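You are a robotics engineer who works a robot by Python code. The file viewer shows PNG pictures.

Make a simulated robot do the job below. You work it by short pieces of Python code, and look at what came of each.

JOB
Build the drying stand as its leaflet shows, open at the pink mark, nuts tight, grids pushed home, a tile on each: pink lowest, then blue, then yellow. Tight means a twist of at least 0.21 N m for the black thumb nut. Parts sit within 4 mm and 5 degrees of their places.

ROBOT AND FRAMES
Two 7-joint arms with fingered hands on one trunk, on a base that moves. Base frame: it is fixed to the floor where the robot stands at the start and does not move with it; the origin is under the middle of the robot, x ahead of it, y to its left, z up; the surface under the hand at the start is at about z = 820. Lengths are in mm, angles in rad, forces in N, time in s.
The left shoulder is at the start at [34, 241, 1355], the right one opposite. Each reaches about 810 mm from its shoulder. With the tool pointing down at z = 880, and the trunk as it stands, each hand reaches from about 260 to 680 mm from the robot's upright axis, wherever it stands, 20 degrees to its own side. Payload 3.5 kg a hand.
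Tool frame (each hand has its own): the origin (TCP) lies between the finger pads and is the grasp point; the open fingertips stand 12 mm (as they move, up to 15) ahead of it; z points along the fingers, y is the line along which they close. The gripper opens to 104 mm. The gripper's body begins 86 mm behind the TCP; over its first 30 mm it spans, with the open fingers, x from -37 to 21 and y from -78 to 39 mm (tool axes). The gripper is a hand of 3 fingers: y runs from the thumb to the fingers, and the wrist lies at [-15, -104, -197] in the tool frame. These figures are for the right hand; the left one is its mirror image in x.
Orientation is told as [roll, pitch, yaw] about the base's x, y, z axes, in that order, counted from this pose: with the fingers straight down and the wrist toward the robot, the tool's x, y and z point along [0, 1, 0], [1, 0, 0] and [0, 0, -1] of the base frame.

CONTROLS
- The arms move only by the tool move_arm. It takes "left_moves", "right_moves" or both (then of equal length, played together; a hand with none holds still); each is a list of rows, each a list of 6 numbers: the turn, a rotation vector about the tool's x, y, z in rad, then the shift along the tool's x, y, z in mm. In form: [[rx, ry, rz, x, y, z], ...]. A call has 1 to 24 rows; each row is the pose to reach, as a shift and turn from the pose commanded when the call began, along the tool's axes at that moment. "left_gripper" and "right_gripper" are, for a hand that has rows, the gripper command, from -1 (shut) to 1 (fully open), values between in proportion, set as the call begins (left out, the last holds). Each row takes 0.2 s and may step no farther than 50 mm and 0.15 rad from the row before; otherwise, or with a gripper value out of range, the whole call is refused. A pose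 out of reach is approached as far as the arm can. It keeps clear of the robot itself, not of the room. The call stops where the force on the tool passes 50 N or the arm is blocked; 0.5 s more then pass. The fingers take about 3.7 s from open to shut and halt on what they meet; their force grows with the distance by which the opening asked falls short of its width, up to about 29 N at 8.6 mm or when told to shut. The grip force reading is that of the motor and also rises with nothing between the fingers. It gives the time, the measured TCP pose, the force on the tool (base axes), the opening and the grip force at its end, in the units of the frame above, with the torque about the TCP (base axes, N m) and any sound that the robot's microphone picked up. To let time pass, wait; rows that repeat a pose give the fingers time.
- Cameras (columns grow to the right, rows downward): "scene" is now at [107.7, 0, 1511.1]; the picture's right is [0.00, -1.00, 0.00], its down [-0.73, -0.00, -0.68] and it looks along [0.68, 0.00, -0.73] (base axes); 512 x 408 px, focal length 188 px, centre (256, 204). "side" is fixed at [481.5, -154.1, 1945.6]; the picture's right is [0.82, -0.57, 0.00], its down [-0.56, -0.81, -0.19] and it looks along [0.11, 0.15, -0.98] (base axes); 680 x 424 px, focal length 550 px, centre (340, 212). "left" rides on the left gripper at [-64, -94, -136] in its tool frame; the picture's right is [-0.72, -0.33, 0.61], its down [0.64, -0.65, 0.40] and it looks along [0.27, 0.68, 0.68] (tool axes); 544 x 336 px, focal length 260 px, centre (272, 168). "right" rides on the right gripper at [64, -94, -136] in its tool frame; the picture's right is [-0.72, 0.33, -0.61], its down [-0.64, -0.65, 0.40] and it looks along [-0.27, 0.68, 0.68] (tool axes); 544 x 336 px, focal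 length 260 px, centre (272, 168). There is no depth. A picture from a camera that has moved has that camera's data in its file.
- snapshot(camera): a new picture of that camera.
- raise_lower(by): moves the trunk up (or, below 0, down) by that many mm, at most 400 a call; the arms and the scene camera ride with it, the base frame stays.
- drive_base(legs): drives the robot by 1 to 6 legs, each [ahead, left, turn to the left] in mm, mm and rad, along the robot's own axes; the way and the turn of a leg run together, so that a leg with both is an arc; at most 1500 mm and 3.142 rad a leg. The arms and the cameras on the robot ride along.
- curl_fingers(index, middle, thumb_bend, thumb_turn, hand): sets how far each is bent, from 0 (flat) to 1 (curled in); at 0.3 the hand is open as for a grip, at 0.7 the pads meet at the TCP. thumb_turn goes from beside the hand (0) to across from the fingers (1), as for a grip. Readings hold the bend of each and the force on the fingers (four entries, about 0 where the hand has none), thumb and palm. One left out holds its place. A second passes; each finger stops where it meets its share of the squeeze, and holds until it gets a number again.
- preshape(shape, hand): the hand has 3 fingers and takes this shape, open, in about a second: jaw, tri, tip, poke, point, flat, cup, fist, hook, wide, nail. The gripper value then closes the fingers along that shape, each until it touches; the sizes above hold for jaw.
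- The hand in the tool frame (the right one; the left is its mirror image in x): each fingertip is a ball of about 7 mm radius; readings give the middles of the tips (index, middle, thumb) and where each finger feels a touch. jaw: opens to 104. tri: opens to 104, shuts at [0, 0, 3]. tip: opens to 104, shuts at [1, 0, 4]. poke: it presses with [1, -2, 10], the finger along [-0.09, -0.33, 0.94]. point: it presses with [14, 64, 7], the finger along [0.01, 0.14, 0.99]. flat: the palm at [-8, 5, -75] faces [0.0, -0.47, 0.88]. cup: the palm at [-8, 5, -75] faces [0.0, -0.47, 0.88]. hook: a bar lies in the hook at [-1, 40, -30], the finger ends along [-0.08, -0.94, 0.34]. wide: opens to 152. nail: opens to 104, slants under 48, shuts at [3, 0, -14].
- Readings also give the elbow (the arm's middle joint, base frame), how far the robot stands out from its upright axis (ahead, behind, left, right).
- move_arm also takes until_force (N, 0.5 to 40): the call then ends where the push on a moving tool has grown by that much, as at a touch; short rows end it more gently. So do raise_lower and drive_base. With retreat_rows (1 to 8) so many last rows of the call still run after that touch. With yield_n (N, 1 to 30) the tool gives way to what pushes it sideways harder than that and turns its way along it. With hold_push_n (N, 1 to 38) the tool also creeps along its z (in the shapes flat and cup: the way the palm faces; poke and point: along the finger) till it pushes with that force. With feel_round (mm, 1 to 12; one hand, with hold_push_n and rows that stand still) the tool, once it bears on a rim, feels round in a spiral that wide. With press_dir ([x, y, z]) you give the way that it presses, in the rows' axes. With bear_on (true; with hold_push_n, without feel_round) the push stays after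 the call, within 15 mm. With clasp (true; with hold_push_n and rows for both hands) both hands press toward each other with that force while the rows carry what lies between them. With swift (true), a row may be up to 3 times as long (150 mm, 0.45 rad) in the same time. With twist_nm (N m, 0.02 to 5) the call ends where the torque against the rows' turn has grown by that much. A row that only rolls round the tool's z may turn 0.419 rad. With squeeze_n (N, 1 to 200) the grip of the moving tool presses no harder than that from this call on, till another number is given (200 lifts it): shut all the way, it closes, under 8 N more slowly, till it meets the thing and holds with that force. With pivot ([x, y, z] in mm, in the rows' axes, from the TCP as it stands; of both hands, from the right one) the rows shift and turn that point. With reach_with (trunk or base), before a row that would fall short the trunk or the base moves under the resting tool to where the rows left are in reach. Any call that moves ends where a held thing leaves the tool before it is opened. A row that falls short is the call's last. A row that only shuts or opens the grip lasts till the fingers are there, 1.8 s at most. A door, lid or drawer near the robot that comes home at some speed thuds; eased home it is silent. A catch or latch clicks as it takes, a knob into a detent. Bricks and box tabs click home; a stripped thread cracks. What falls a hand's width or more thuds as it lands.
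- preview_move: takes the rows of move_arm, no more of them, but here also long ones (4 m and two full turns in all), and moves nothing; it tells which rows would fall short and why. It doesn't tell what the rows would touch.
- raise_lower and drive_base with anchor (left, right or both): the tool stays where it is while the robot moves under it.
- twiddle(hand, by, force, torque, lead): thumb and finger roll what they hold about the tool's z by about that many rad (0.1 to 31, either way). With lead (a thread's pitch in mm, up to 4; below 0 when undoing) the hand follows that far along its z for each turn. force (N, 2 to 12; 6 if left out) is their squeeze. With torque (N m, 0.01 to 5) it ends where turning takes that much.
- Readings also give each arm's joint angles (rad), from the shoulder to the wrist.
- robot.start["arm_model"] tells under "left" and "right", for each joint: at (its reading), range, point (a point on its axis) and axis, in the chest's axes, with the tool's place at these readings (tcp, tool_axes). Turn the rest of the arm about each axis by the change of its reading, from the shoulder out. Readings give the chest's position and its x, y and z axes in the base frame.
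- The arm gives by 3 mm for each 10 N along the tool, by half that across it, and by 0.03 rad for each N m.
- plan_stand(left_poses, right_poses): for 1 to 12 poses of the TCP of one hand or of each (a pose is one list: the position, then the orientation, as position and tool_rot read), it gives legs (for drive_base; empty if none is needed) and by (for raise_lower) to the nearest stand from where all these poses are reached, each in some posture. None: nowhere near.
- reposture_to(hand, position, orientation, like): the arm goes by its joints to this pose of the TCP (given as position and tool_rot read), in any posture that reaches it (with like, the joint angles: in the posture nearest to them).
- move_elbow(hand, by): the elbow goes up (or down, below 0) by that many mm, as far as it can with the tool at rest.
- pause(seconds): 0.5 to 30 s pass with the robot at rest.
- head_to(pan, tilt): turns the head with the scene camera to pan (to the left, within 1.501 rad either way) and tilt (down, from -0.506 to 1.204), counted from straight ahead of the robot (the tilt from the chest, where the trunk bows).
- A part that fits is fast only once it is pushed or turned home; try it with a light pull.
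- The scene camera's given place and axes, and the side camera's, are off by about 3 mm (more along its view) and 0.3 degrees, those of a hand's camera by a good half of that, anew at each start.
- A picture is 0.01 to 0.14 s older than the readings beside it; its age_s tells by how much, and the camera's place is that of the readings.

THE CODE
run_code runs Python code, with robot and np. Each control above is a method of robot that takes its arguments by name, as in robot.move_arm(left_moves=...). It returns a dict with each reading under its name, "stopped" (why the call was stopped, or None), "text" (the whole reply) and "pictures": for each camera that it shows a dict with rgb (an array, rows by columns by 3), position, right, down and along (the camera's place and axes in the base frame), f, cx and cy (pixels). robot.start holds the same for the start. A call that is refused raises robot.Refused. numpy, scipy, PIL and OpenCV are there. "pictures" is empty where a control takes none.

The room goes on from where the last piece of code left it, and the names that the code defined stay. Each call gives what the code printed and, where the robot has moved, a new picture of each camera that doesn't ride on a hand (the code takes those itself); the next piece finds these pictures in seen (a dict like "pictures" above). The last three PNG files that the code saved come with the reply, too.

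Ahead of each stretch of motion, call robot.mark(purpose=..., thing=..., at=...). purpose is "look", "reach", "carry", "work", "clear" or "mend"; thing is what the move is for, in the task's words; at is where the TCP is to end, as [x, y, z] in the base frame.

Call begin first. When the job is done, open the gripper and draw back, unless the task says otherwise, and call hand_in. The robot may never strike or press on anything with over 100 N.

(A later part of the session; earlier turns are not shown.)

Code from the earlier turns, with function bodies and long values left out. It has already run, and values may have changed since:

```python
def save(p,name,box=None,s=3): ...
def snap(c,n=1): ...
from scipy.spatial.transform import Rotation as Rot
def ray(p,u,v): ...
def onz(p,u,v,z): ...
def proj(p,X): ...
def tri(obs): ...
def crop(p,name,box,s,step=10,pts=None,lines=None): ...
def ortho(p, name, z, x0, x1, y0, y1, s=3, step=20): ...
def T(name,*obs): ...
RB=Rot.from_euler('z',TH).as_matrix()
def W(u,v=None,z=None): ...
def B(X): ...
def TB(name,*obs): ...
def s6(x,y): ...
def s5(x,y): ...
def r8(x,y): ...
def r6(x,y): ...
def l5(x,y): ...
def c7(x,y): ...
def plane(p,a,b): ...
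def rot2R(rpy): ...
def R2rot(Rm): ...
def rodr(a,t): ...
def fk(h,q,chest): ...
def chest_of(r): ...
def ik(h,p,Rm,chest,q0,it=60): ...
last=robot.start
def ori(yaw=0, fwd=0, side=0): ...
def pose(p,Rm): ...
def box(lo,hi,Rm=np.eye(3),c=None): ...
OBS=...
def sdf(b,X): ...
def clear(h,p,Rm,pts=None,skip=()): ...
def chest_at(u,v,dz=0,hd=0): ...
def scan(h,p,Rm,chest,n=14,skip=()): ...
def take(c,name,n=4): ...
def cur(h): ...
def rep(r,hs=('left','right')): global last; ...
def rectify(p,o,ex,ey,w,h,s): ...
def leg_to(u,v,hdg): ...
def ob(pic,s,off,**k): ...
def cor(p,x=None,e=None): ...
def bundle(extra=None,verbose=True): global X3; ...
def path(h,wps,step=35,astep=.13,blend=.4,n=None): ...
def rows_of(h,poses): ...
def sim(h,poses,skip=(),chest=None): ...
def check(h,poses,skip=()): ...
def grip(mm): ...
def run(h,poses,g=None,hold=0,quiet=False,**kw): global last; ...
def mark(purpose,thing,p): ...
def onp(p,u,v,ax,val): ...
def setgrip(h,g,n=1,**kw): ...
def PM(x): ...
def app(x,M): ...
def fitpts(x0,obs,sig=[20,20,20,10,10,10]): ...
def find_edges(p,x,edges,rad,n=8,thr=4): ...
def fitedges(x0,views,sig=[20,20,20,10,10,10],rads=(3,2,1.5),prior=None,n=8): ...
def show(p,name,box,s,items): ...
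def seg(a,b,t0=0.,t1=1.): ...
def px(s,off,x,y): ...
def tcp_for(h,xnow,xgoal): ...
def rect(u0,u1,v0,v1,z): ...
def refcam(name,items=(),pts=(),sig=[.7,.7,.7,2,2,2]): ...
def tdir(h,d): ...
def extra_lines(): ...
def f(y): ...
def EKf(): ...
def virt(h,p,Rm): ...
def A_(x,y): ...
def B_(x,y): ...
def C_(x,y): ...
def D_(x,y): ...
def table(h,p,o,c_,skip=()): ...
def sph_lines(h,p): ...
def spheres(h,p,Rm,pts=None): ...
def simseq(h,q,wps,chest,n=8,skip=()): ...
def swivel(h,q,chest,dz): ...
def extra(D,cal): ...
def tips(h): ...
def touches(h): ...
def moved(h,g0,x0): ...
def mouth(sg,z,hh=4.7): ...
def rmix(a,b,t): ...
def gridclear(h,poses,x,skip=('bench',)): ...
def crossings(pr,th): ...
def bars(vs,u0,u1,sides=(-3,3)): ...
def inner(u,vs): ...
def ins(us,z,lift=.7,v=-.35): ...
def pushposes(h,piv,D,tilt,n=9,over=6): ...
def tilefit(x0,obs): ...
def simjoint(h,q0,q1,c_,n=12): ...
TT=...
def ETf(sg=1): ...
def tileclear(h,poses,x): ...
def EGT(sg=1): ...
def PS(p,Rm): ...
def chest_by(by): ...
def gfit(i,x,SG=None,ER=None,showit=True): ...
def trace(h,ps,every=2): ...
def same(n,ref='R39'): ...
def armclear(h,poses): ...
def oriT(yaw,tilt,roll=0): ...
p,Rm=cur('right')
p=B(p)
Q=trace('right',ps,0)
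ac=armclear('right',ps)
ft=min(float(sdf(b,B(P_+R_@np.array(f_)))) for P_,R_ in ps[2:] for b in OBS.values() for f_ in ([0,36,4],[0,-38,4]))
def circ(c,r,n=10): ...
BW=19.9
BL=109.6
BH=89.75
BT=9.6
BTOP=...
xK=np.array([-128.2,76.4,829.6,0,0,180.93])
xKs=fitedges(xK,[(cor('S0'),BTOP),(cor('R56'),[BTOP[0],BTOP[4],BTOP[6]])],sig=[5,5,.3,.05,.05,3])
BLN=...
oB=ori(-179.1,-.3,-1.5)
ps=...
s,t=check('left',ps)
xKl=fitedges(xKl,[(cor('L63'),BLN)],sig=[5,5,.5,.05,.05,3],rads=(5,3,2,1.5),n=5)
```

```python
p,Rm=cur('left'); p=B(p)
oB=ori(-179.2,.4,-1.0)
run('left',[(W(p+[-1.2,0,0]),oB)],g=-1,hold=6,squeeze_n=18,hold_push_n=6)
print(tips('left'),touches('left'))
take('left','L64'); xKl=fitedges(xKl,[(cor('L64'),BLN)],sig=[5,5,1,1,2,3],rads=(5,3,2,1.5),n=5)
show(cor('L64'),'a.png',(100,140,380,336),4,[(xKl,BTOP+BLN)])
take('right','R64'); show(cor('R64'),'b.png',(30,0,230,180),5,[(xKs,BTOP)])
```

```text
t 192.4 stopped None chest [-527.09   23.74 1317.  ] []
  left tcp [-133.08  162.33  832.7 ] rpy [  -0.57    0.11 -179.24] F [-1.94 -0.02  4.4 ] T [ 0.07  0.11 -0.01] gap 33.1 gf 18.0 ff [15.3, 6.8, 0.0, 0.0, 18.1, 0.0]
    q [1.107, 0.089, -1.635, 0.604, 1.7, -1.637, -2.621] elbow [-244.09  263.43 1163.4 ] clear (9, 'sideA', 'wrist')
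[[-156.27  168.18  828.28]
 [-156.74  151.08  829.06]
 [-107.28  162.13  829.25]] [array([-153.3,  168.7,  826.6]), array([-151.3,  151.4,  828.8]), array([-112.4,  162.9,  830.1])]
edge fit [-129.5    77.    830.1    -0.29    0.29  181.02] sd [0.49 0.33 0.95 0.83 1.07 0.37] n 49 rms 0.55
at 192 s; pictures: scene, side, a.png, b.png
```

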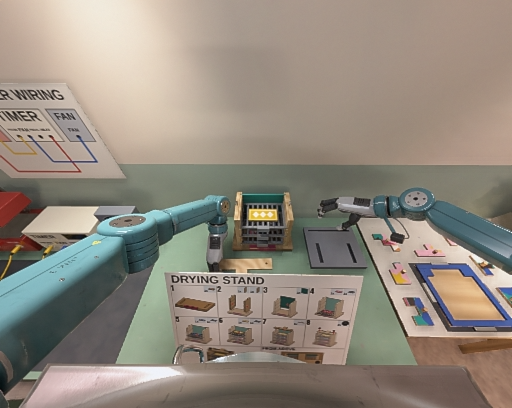

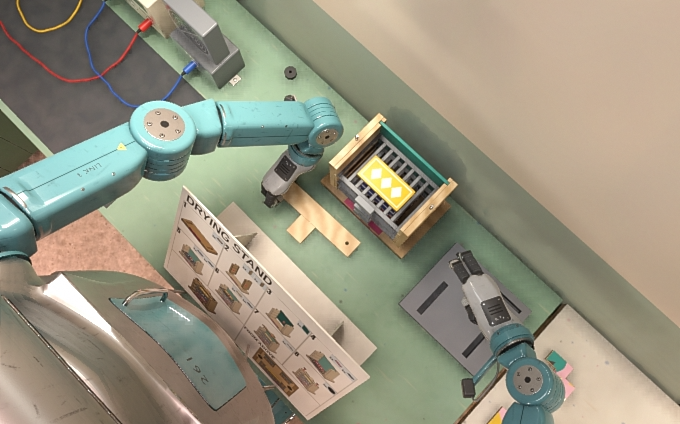

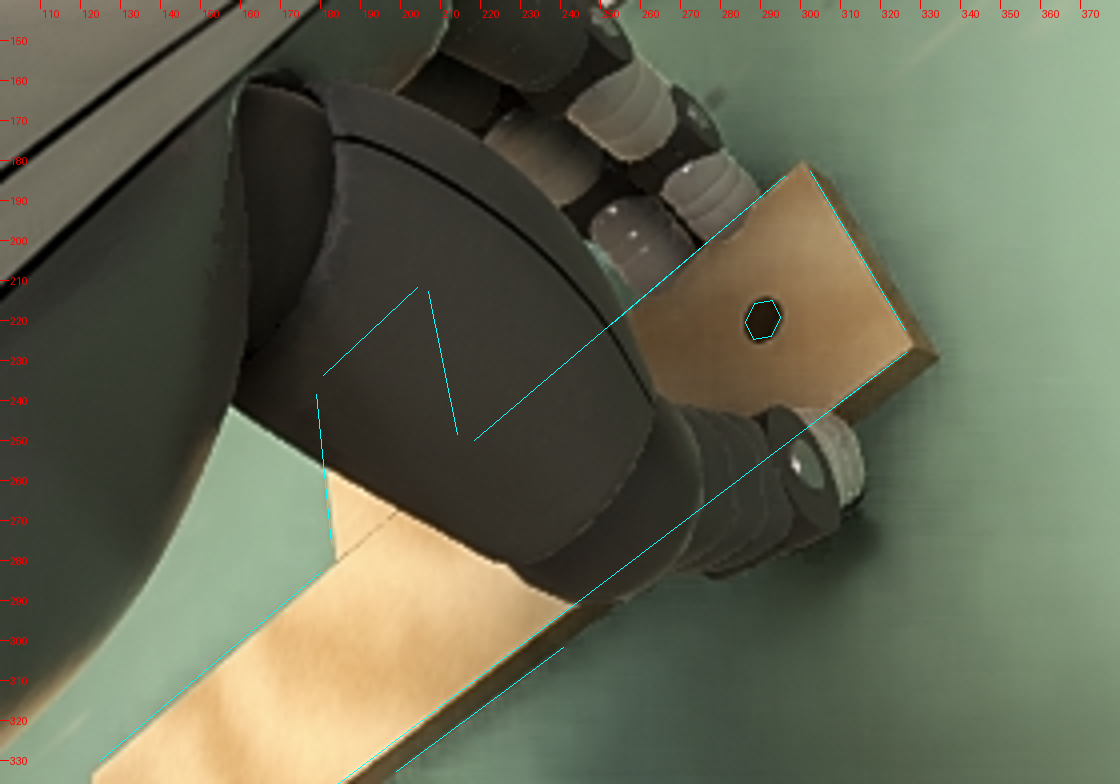

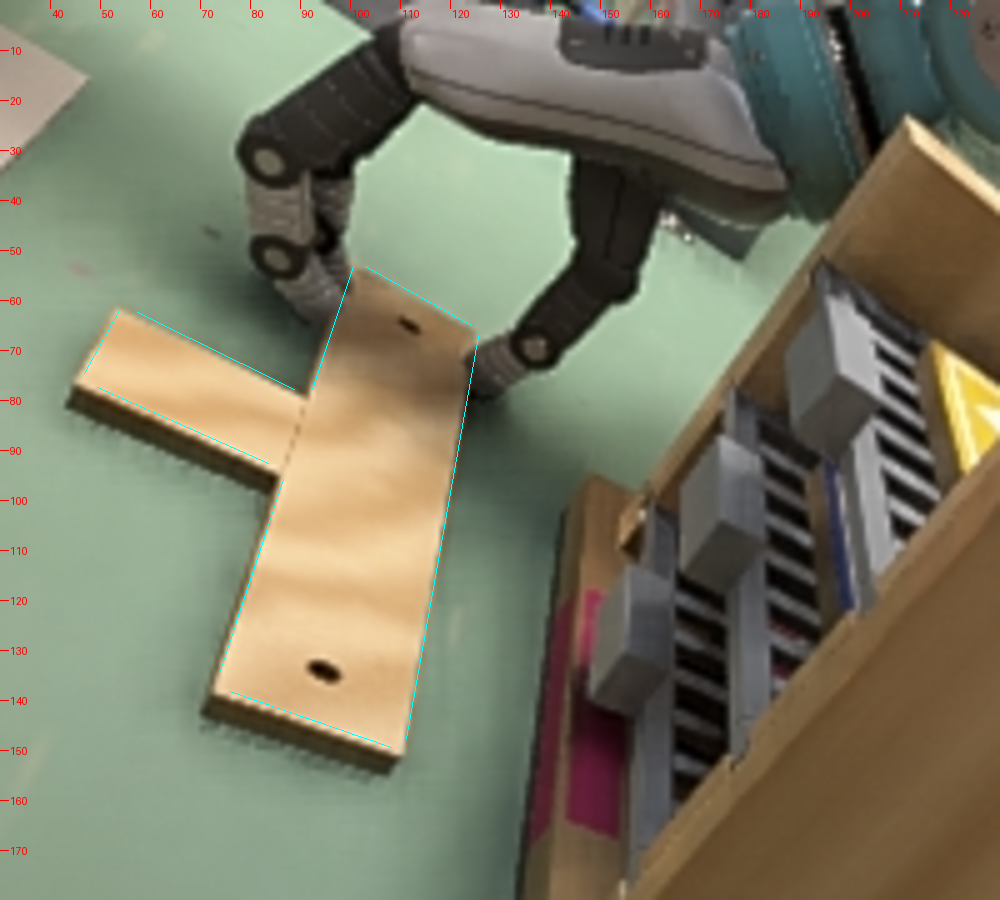

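```python
p,Rm=cur('left'); p=B(p); g0=cur('left'); xK0=xKl.copy()
mark('carry','top bar',[3,-86,1013])
run('left',[(W(p+[-.1*d,.1*d,d]),Rm) for d in (3,8,14,20)])
print(tips('left'),touches('left'),last['left_touch'])
xk=moved('left',g0,xK0); print('kin',xk)
take('left','L65'); take('right','R65'); take('side','S65',6)
def eul(x): return Rot.from_rotvec(np.radians(x[3:])).as_euler('XYZ',degrees=True)
xKl=fitedges(xk,[(cor('L65'),BLN)],sig=[5,5,3,3,5,3],rads=(6,4,3,2,1.5),n=5); print(eul(xk),eul(xKl))
show(cor('L65'),'a.png',(100,140,380,336),4,[(xk,BTOP+BLN)])
show(cor('R65'),'b.png',(30,0,230,180),5,[(xk,BTOP)])
```

```text
t 193.6 stopped None chest [-526.49   23.72 1317.  ] []
  left tcp [-134.04  165.17  850.6 ] rpy [  -0.63   -0.24 -179.36] F [-1.24 -0.06 -1.2 ] T [ 0.05 -0.02  0.  ] gap 28.9 gf 18.3 ff [9.4, 4.1, 0.1, 0.1, 18.8, 0.0]
    q [1.133, 0.171, -1.62, 0.777, 1.702, -1.649, -2.529] elbow [-242.66  285.47 1169.7 ] clear (17, 'sideA', 'j7')
[[-153.7   171.12  847.65]
 [-154.92  155.01  847.93]
 [-111.75  166.1   848.58]] [array([-149.1,  171.2,  846.3]), array([-150.2,  153.3,  846.5]), array([-110.9,  160.7,  841.2])] [[-6.2, 15.0, 4.2], [11.6, 16.3, 4.2], [4.6, -23.1, 9.5]]
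kin [-130.62   79.83  848.1     0.82   -0.38 -179.09]
edge fit [-132.16   77.16  846.42  -15.08   -2.41 -180.8 ] sd [0.82 0.46 1.93 2.28 2.29 0.64] n 49 rms 0.73
[  -0.24   -0.53 -179.09] [ -1.42   9.55 178.67]
at 194 s; pictures: scene, side, a.png, b.png
```

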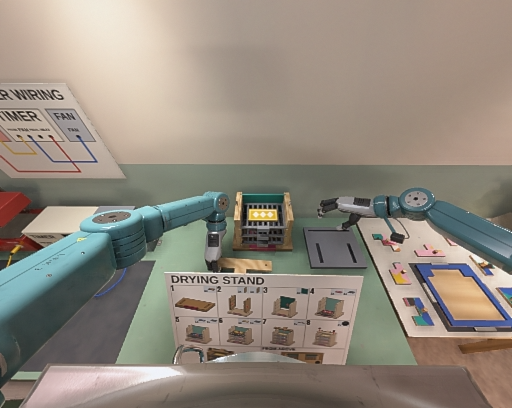

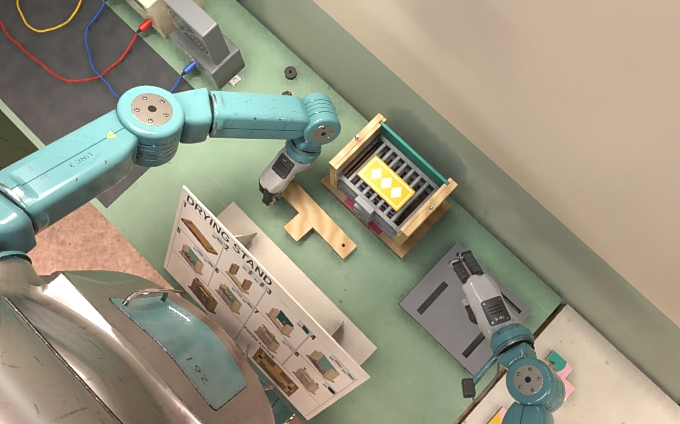

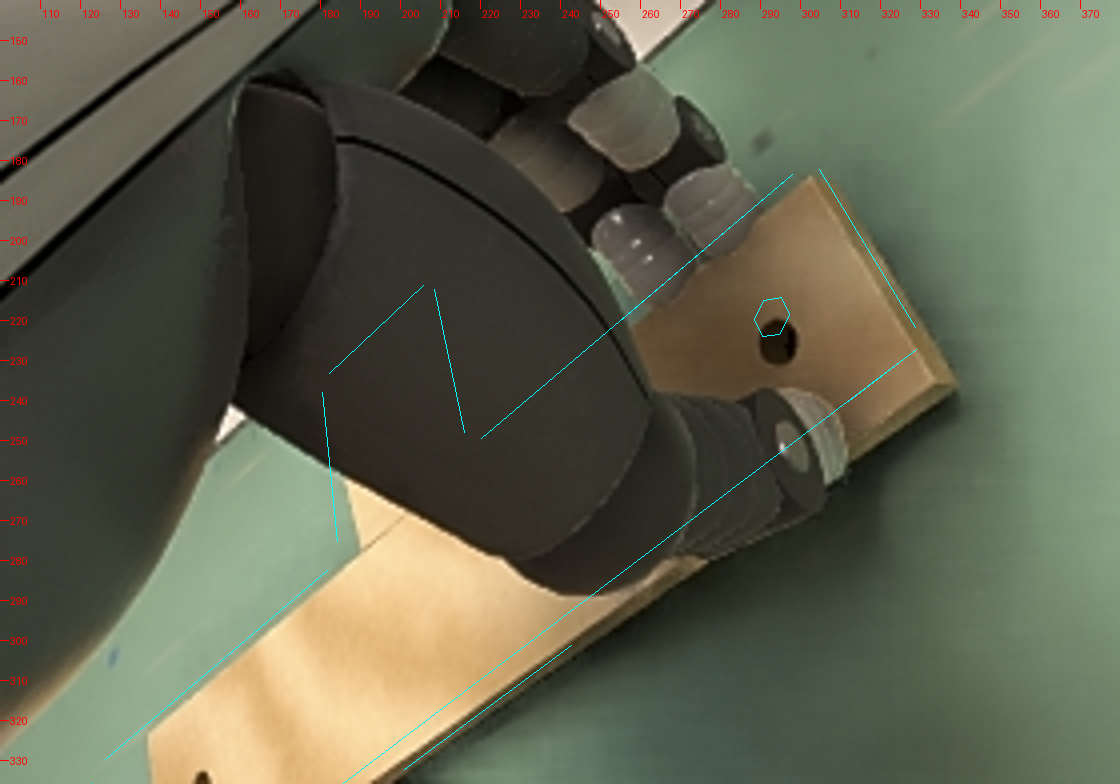

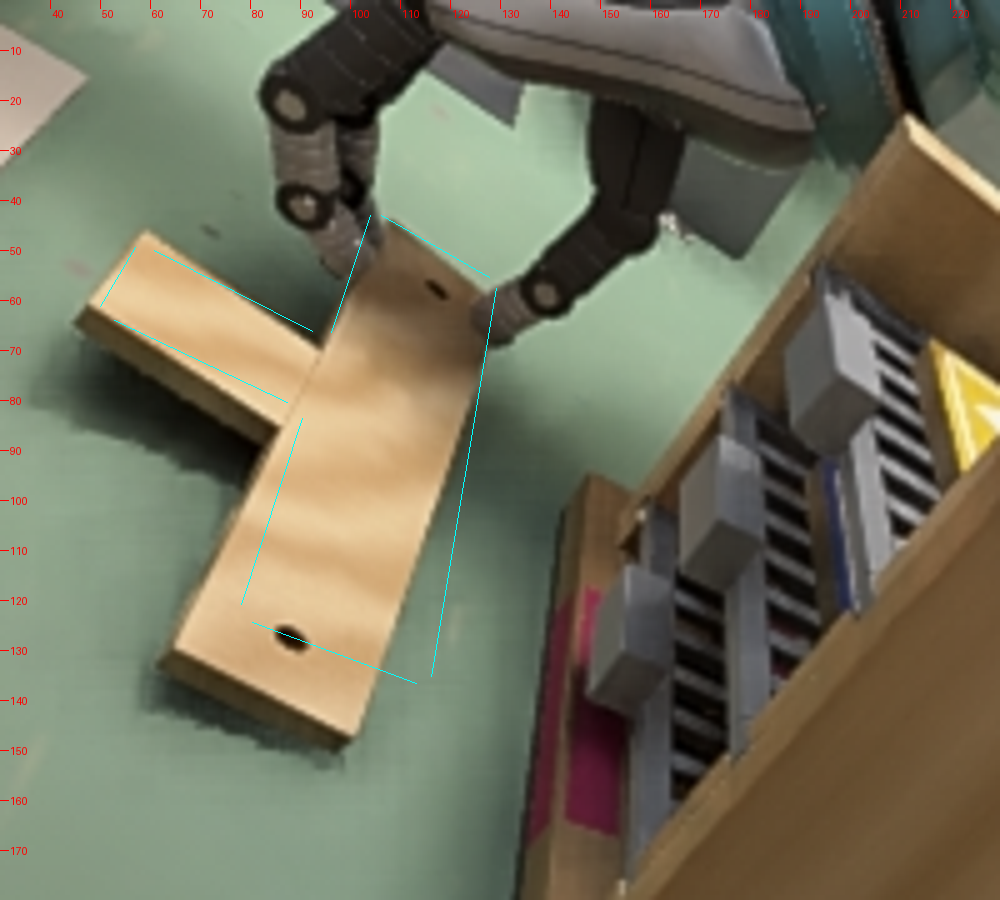

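```python
p,Rm=cur('left'); p=B(p)
mark('mend','top bar',p+[0,8,-11])
run('left',[(W(p+[0,4,-8]),Rm),(W(p+[0,8,-11.5]),Rm)],squeeze_n=6)
print(tips('left'),touches('left'),last['left_touch']); extra_lines()
take('left','L66'); take('right','R66'); take('side','S66',6)
show(cor('L66'),'a.png',(100,140,380,336),4,[])
show(cor('R66'),'b.png',(30,0,230,180),5,[(xKs,BTOP)])
pp=cor('R63'); crop(pp,'c.png',(60,125,120,165),20,10,lines=[W(app(xKs,[[-BW,BL,-z],[BW,BL,-z]])) for z in (0,8,10)])
```

```text
t 194.5 stopped None chest [-526.6    23.64 1317.  ] []
  left tcp [-133.19  171.53  838.8 ] rpy [  -0.74   -0.12 -179.36] F [-0.02 -0.61 -1.3 ] T [-0.   -0.01 -0.01] gap 28.6 gf 6.7 ff [3.8, 2.0, 0.1, 0.1, 8.5, 0.1]
    q [1.114, 0.161, -1.621, 0.724, 1.691, -1.639, -2.574] elbow [-243.44  282.57 1165.9 ] clear (21, 'sideA', 'wrist')
[[-153.55  177.55  834.78]
 [-154.16  160.35  835.7 ]
 [-110.88  171.24  836.05]] [array([-148.2,  176.9,  834. ]), array([-148. ,  159.8,  834.9]), array([-110.9,  167.4,  827.8])] [[-5.6, 15.0, 4.7], [11.5, 14.9, 4.0], [4.2, -22.2, 11.1]]
['left_touch: [[-5.6, 15.0, 4.7], [11.5, 14.9, 4.0], [4.2, -22.2, 11.1]]', "left joints allow a turn about the tool's z of: [0.698, -1.92]"]
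at 194 s; pictures: scene, side, a.png, b.png, c.png
```

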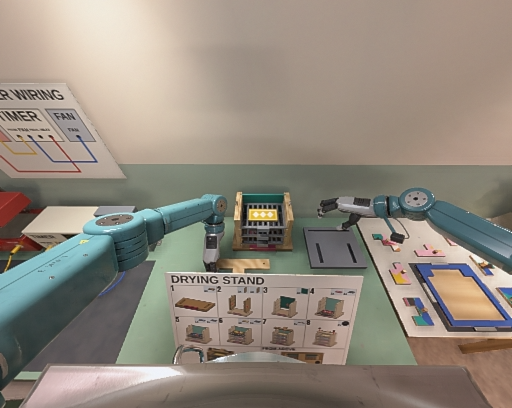

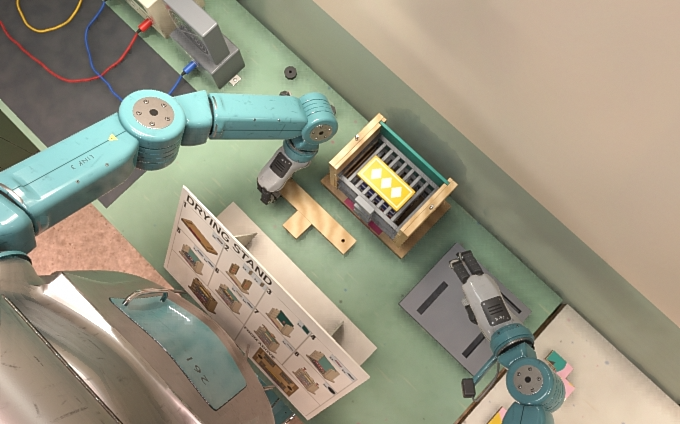

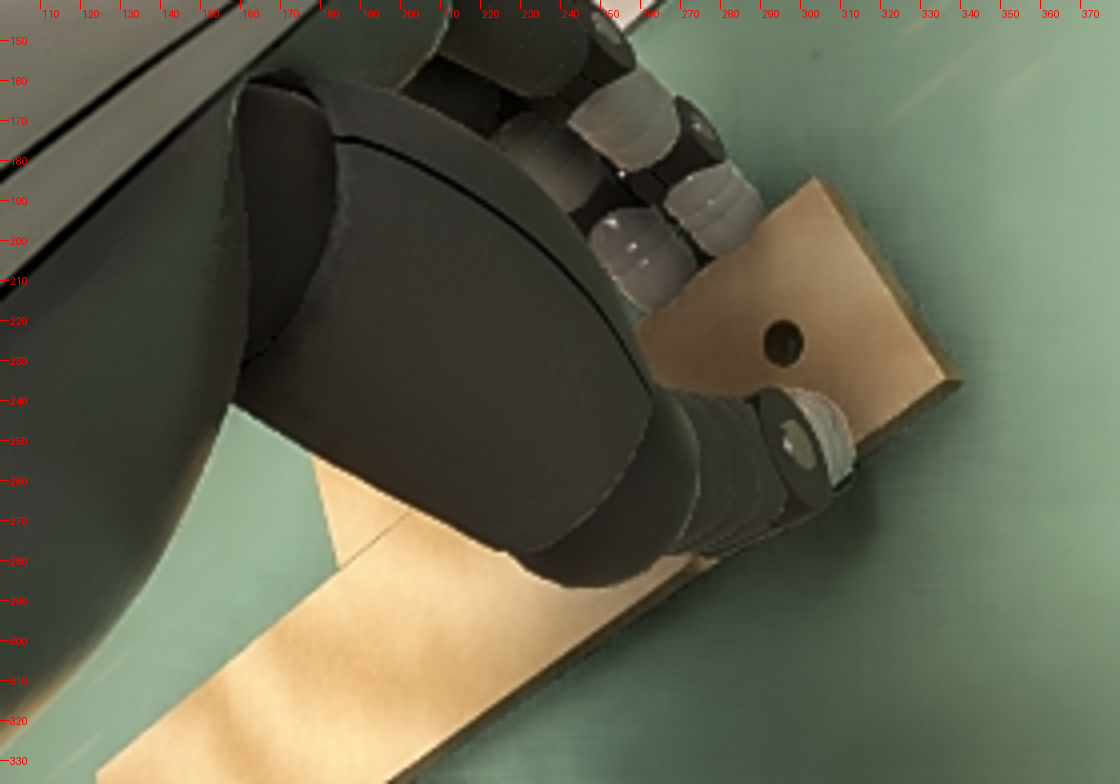

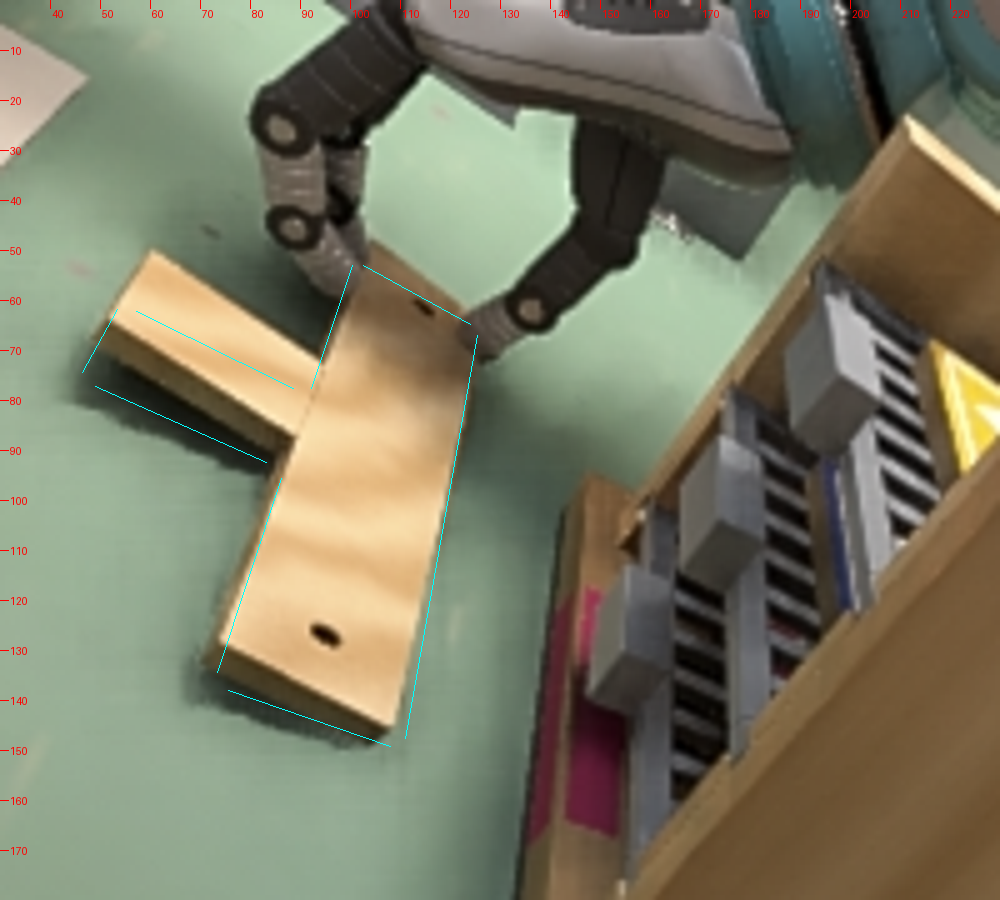

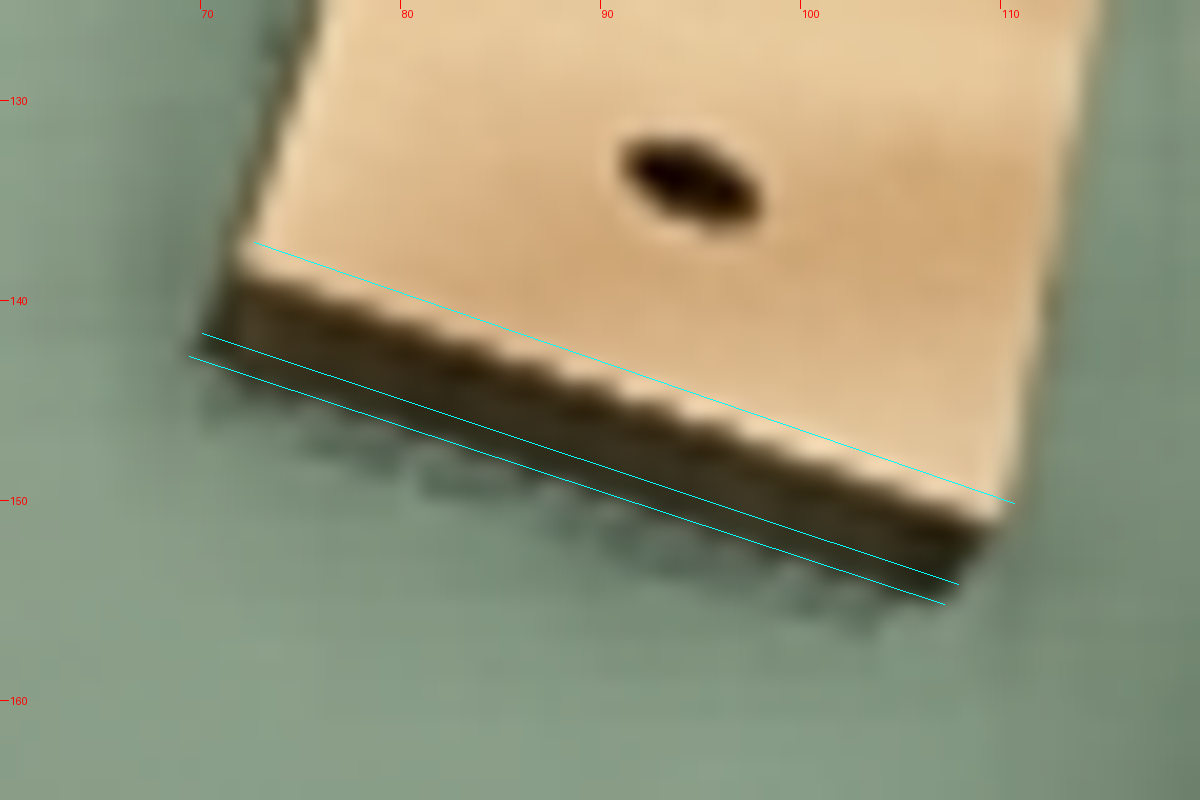

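```python
BT=8.
p,Rm=cur('left'); p=B(p); piv=np.array([-110.9,171,828.])
ps=[]
for f in (.06,.2,.4,.6,.8,.94,1):
    Q=Rot.from_euler('y',-8*min(1,f*1.1),degrees=True).as_matrix()
    ps.append((W(piv+Q@(p-piv)+[-4*f,113*f,0]),RB@Q@RB.T@Rm))
s,t=check('left',ps)
mark('mend','top bar',B(ps[-1][0]))
if t.startswith('every') and s[0]>15: run('left',ps)
print(tips('left'),touches('left'),last['left_touch']); extra_lines()
take('left','L67'); take('right','R67'); take('side','S67',6)
show(cor('L67'),'a.png',(100,140,380,336),4,[])
show(cor('R67'),'b.png',(30,0,230,180),5,[])
```

```text
left rows 7 worst (27, 'sideA', 'wrist', 0) ikerr 0.1 q [ 1.11  0.56 -1.64  1.14  1.61 -1.49 -2.57] elbow [-271.9   400.11 1181.58]
preview: every row is in reach
left fingertips at the last pose, as now bent (base frame): [[486.0, 255.0, 829.0], [489.0, 238.0, 830.0], [528.0, 257.0, 836.0]]
t 196.3 stopped None chest [-526.68   23.76 1317.3 ] []
  left tcp [-139.21  286.31  836.4 ] rpy [  -0.5    -8.09 -179.15] F [ 0.12 -0.43 -0.8 ] T [ 0.01 -0.02 -0.01] gap 28.8 gf 6.1 ff [2.4, 1.6, 0.1, 0.0, 6.3, 0.0]
    q [1.114, 0.564, -1.639, 1.138, 1.607, -1.492, -2.562] elbow [-272.84  401.29 1180.9 ] clear (49, 'fan', 'cam')
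[[-158.91  292.36  830.72]
 [-159.33  275.14  830.  ]
 [-115.83  286.55  836.79]] [array([-152.8,  291.8,  829.6]), array([-152.6,  274.9,  829.4]), array([-113.6,  282.2,  829.2])] [[-5.8, 14.3, 4.8], [11.1, 14.4, 5.1], [4.4, -24.3, 10.8]]
['left_touch: [[-5.8, 14.3, 4.8], [11.1, 14.4, 5.1], [4.4, -24.3, 10.8]]', "left joints allow a turn about the tool's z of: [1.396, -1.92]"]
at 196 s; pictures: scene, side, a.png, b.png
```

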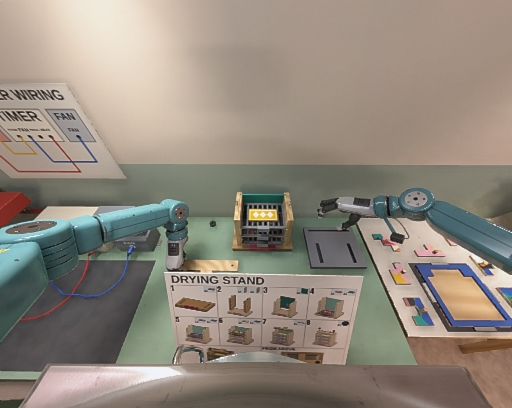

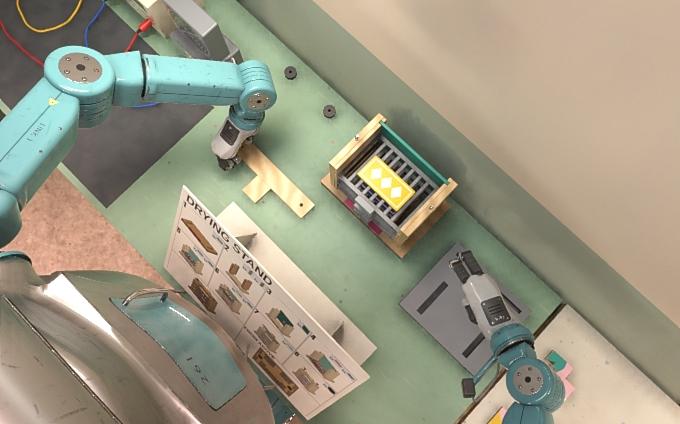

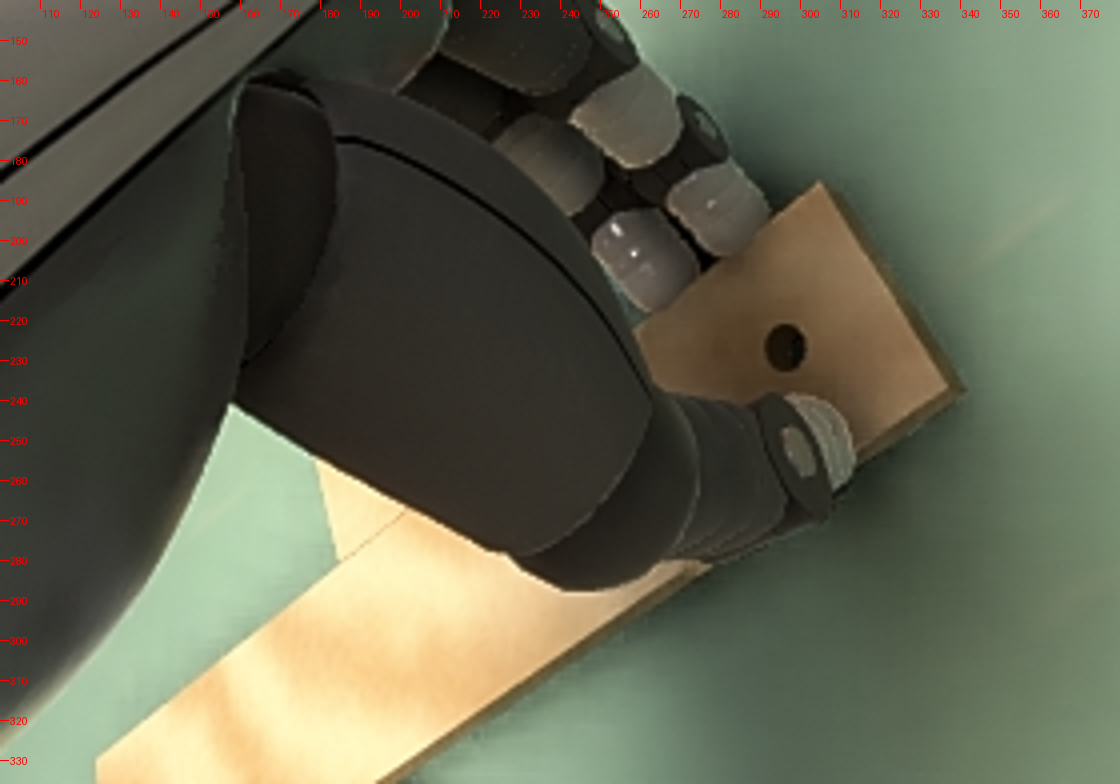

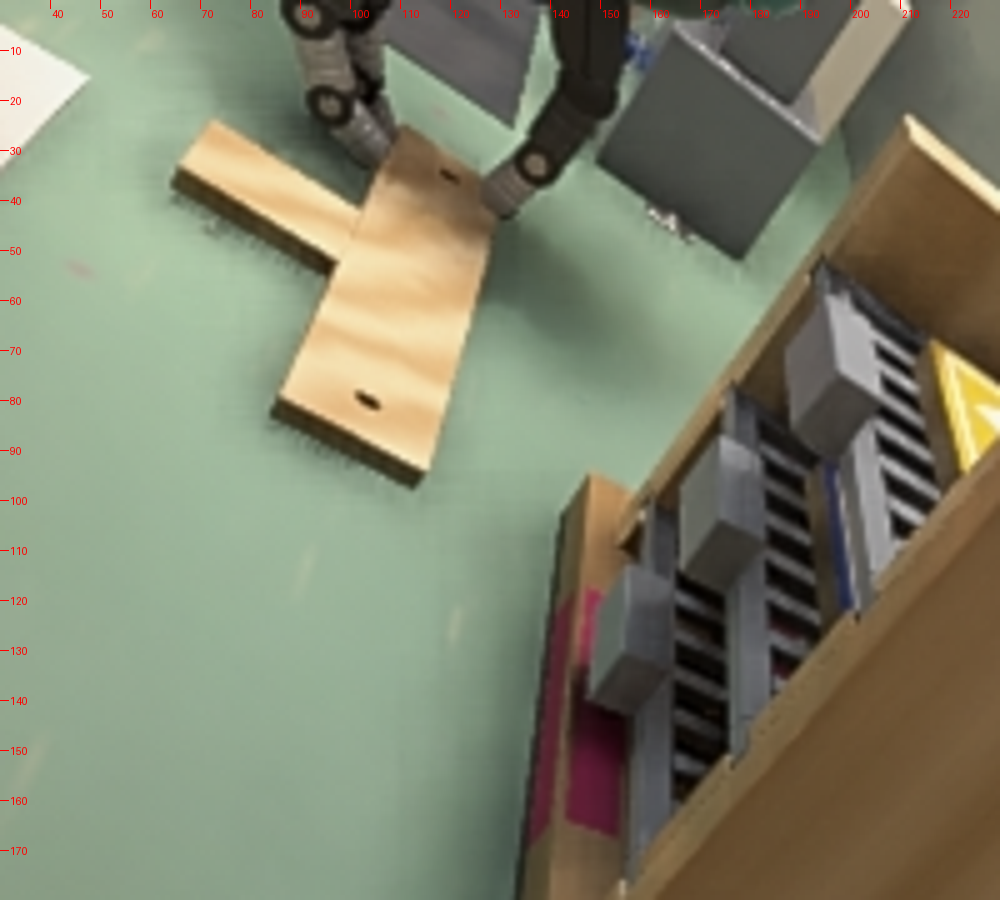

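```python
p,Rm=cur('left'); p=B(p)
mark('mend','top bar',[-133,232,858])
ps=[(W(p),Rm),(W(p+[0,0,.5]),Rm),(W(p+[0,0,8]),Rm),(W(p+[2,-12,18]),ori(-179.2,5.5,0)),(W(p+[4,-36,22]),ori(-179.2,2,0)),(W(np.array([-133,232,858.])),ori(-179.2,0,0))]
s,t=check('left',ps)
run('left',ps,g=grip(60))
rep(robot.preshape(shape='nail',hand='left'),('left',)); print(last['left_fingertips'],last['left_bend']); extra_lines()
take('left','L68'); take('right','R68'); take('side','S68',6)
show(cor('L68'),'a.png',(100,100,380,336),4,[])
show(cor('R68'),'b.png',(30,0,230,180),5,[])
```

```text
left rows 6 worst (49, 'fan', 'cam', 0) ikerr 0.0 q [ 1.15  0.35 -1.63  0.9   1.7  -1.67 -2.57] elbow [-247.01  339.97 1180.45]
preview: every row is in reach
left fingertips at the last pose, as now bent (base frame): [[502.0, 202.0, 854.0], [505.0, 186.0, 854.0], [545.0, 206.0, 855.0]]
t 198.8 stopped None chest [-526.68   23.76 1317.3 ] []
  left tcp [-135.21  232.08  857.5 ] rpy [  -0.17   -0.12 -179.3 ] F [-0.9  -0.43  0.  ] T [-0.02  0.   -0.03] gap 60.6 gf 0.1 ff [0.1, 0.1, 0.0, 0.1, 0.1, 0.0]
    q [1.141, 0.353, -1.607, 0.911, 1.686, -1.672, -2.569] elbow [-250.95  340.14 1177.1 ] clear (80, 'wall', 'wrist')
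t 199.7 stopped None chest [-526.68   23.76 1317.3 ] []
  left tcp [-135.25  232.4   857.3 ] rpy [  -0.17   -0.23 -179.3 ] F [-0.63 -0.08 -0.1 ] T [-0.02 -0.01 -0.01] gap 94.4 gf 0.0 ff [0.0, 0.1, 0.0, 0.0, 0.1, 0.1]
    q [1.141, 0.354, -1.607, 0.916, 1.684, -1.669, -2.569] elbow [-247.07  341.72 1181.3 ] clear (81, 'wall', 'wrist')
[[-0.5, 54.8, 4.4], [8.9, -4.1, -44.7], [-0.1, -59.4, 1.8]] [0.32, 0.91, 0.34, 0.98]
[]
at 200 s; pictures: scene, side, a.png, b.png
```

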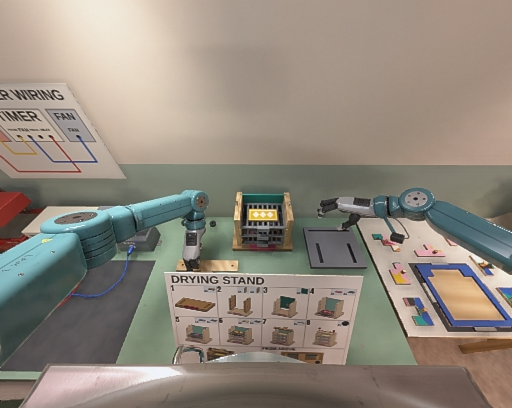

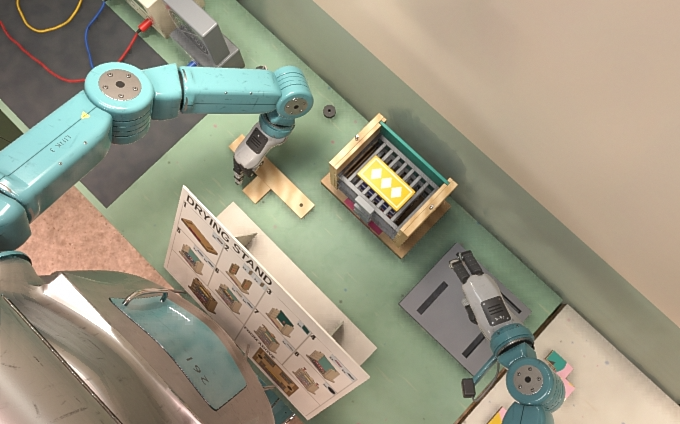

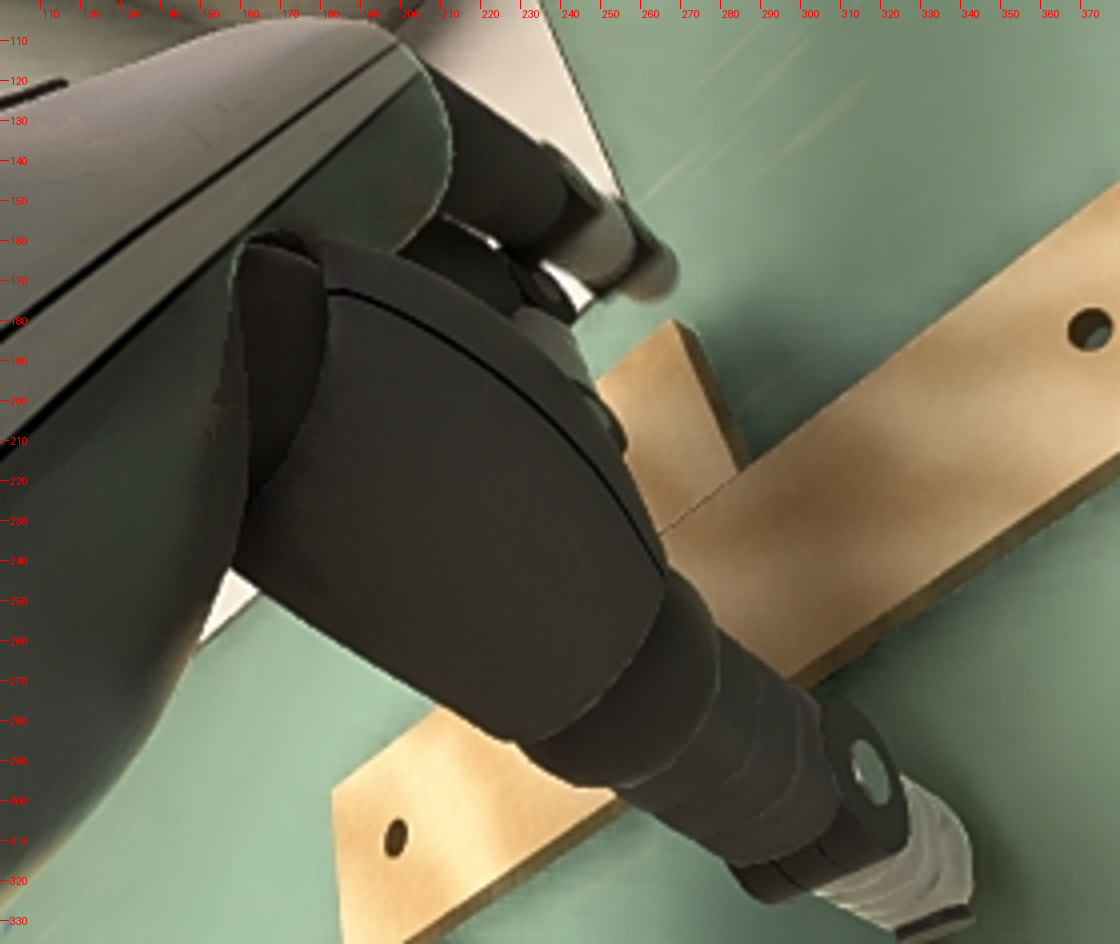

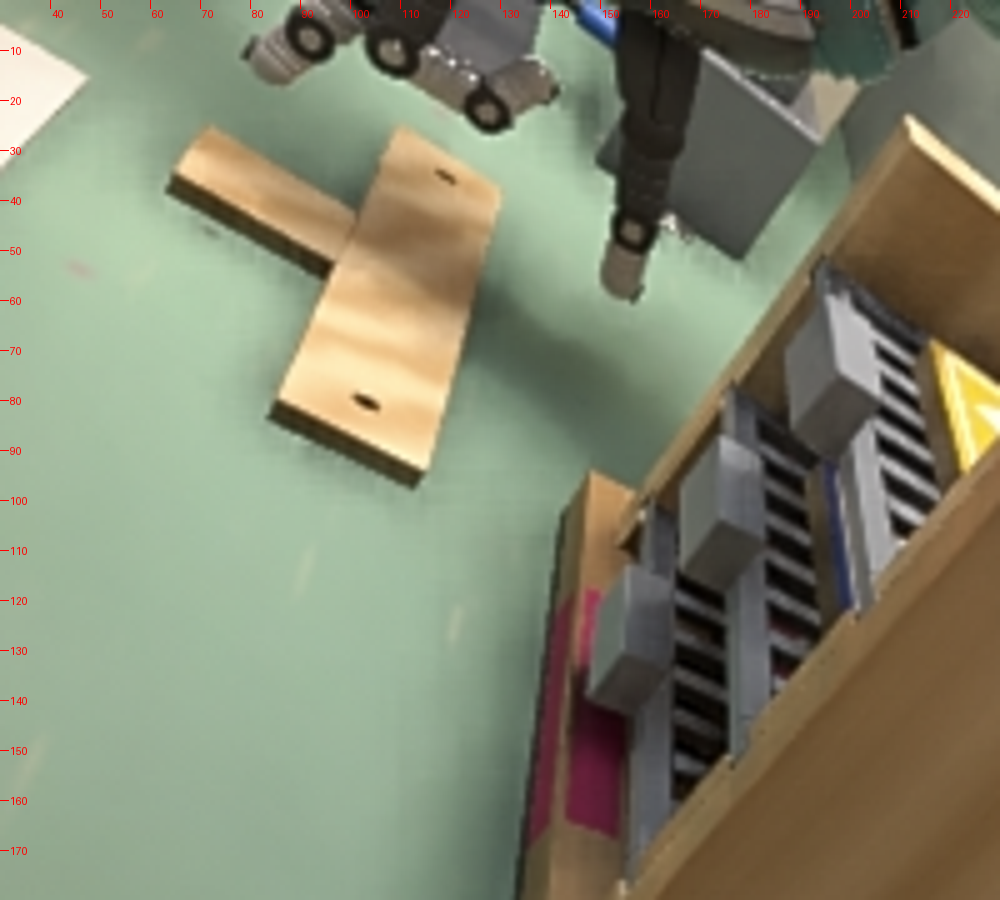

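```python
pL=cor('L68'); o4=(100,100)
xKl=fitpts([-133,199,828,0,0,181],[(pL,[0,-BH,0],px(4,o4,1090,329)),(pL,[0,BH,0],px(4,o4,396,838)),(pL,[BW,BL,0],px(4,o4,331,792)),(pL,[64.4,-20,0],px(4,o4,675,319)),(pL,[BW,-20,0],px(4,o4,740,472))],sig=[10,10,2,.05,.05,5])
xKr=fitedges(xKl,[(cor('R68'),BTOP),(cor('S68'),[BTOP[2],BTOP[3],BTOP[5],BTOP[7]])],sig=[5,5,.3,.05,.05,3])
G=app(xKl,[0,-30.5,0]); print(G)
oB=ori(xKl[5]-360,0,0)
run('left',[(W(np.r_[G[:2],z]),oB) for z in (855,852,849,846)],g=grip(47),hold=5,squeeze_n=10)
print(last['left_fingertips'],last['left_bend'],tips('left'))
take('left','L69'); take('right','R69')
show(cor('L69'),'a.png',(100,100,380,336),4,[(xKl,BTOP)])
show(cor('R69'),'b.png',(60,0,180,100),9,[])
```

```text
pts fit [-133.86  200.5   828.29   -0.      0.01  179.41] sd [0.25 0.22 0.36 0.05 0.05 0.12] res [ 0.1 -0.   0.2  0.1  0.1 -0.3 -0.6 -0.3  0.1  0.4]
edge fit [-134.18  199.6   828.53   -0.     -0.04  179.25] sd [0.1  0.24 0.2  0.05 0.07 0.1 ] n 93 rms 0.19
[-133.55  230.99  828.29]
t 202.0 stopped None chest [-526.68   23.76 1317.3 ] []
  left tcp [-131.5   230.22  846.2 ] rpy [ -0.17  -0.29 179.67] F [-0.65 -1.2  -0.6 ] T [ 0.02 -0.01  0.02] gap 47.0 gf 0.1 ff [0.0, 0.0, 0.0, 0.1, 0.0, 0.0]
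    q [1.126, 0.311, -1.613, 0.838, 1.669, -1.663, -2.62] elbow [-247.63  329.69 1174.2 ] clear (72, 'leaflet', 'fore')
[[-0.9, 31.7, -13.7], [9.1, -3.8, -46.8], [-0.6, -30.7, -14.9]] [0.61, 0.93, 0.39, 1.0] [[-163.27  231.35  859.74]
 [-127.99  221.24  893.05]
 [-100.87  230.69  861.25]]
at 202 s; pictures: scene, side, a.png, b.png
```

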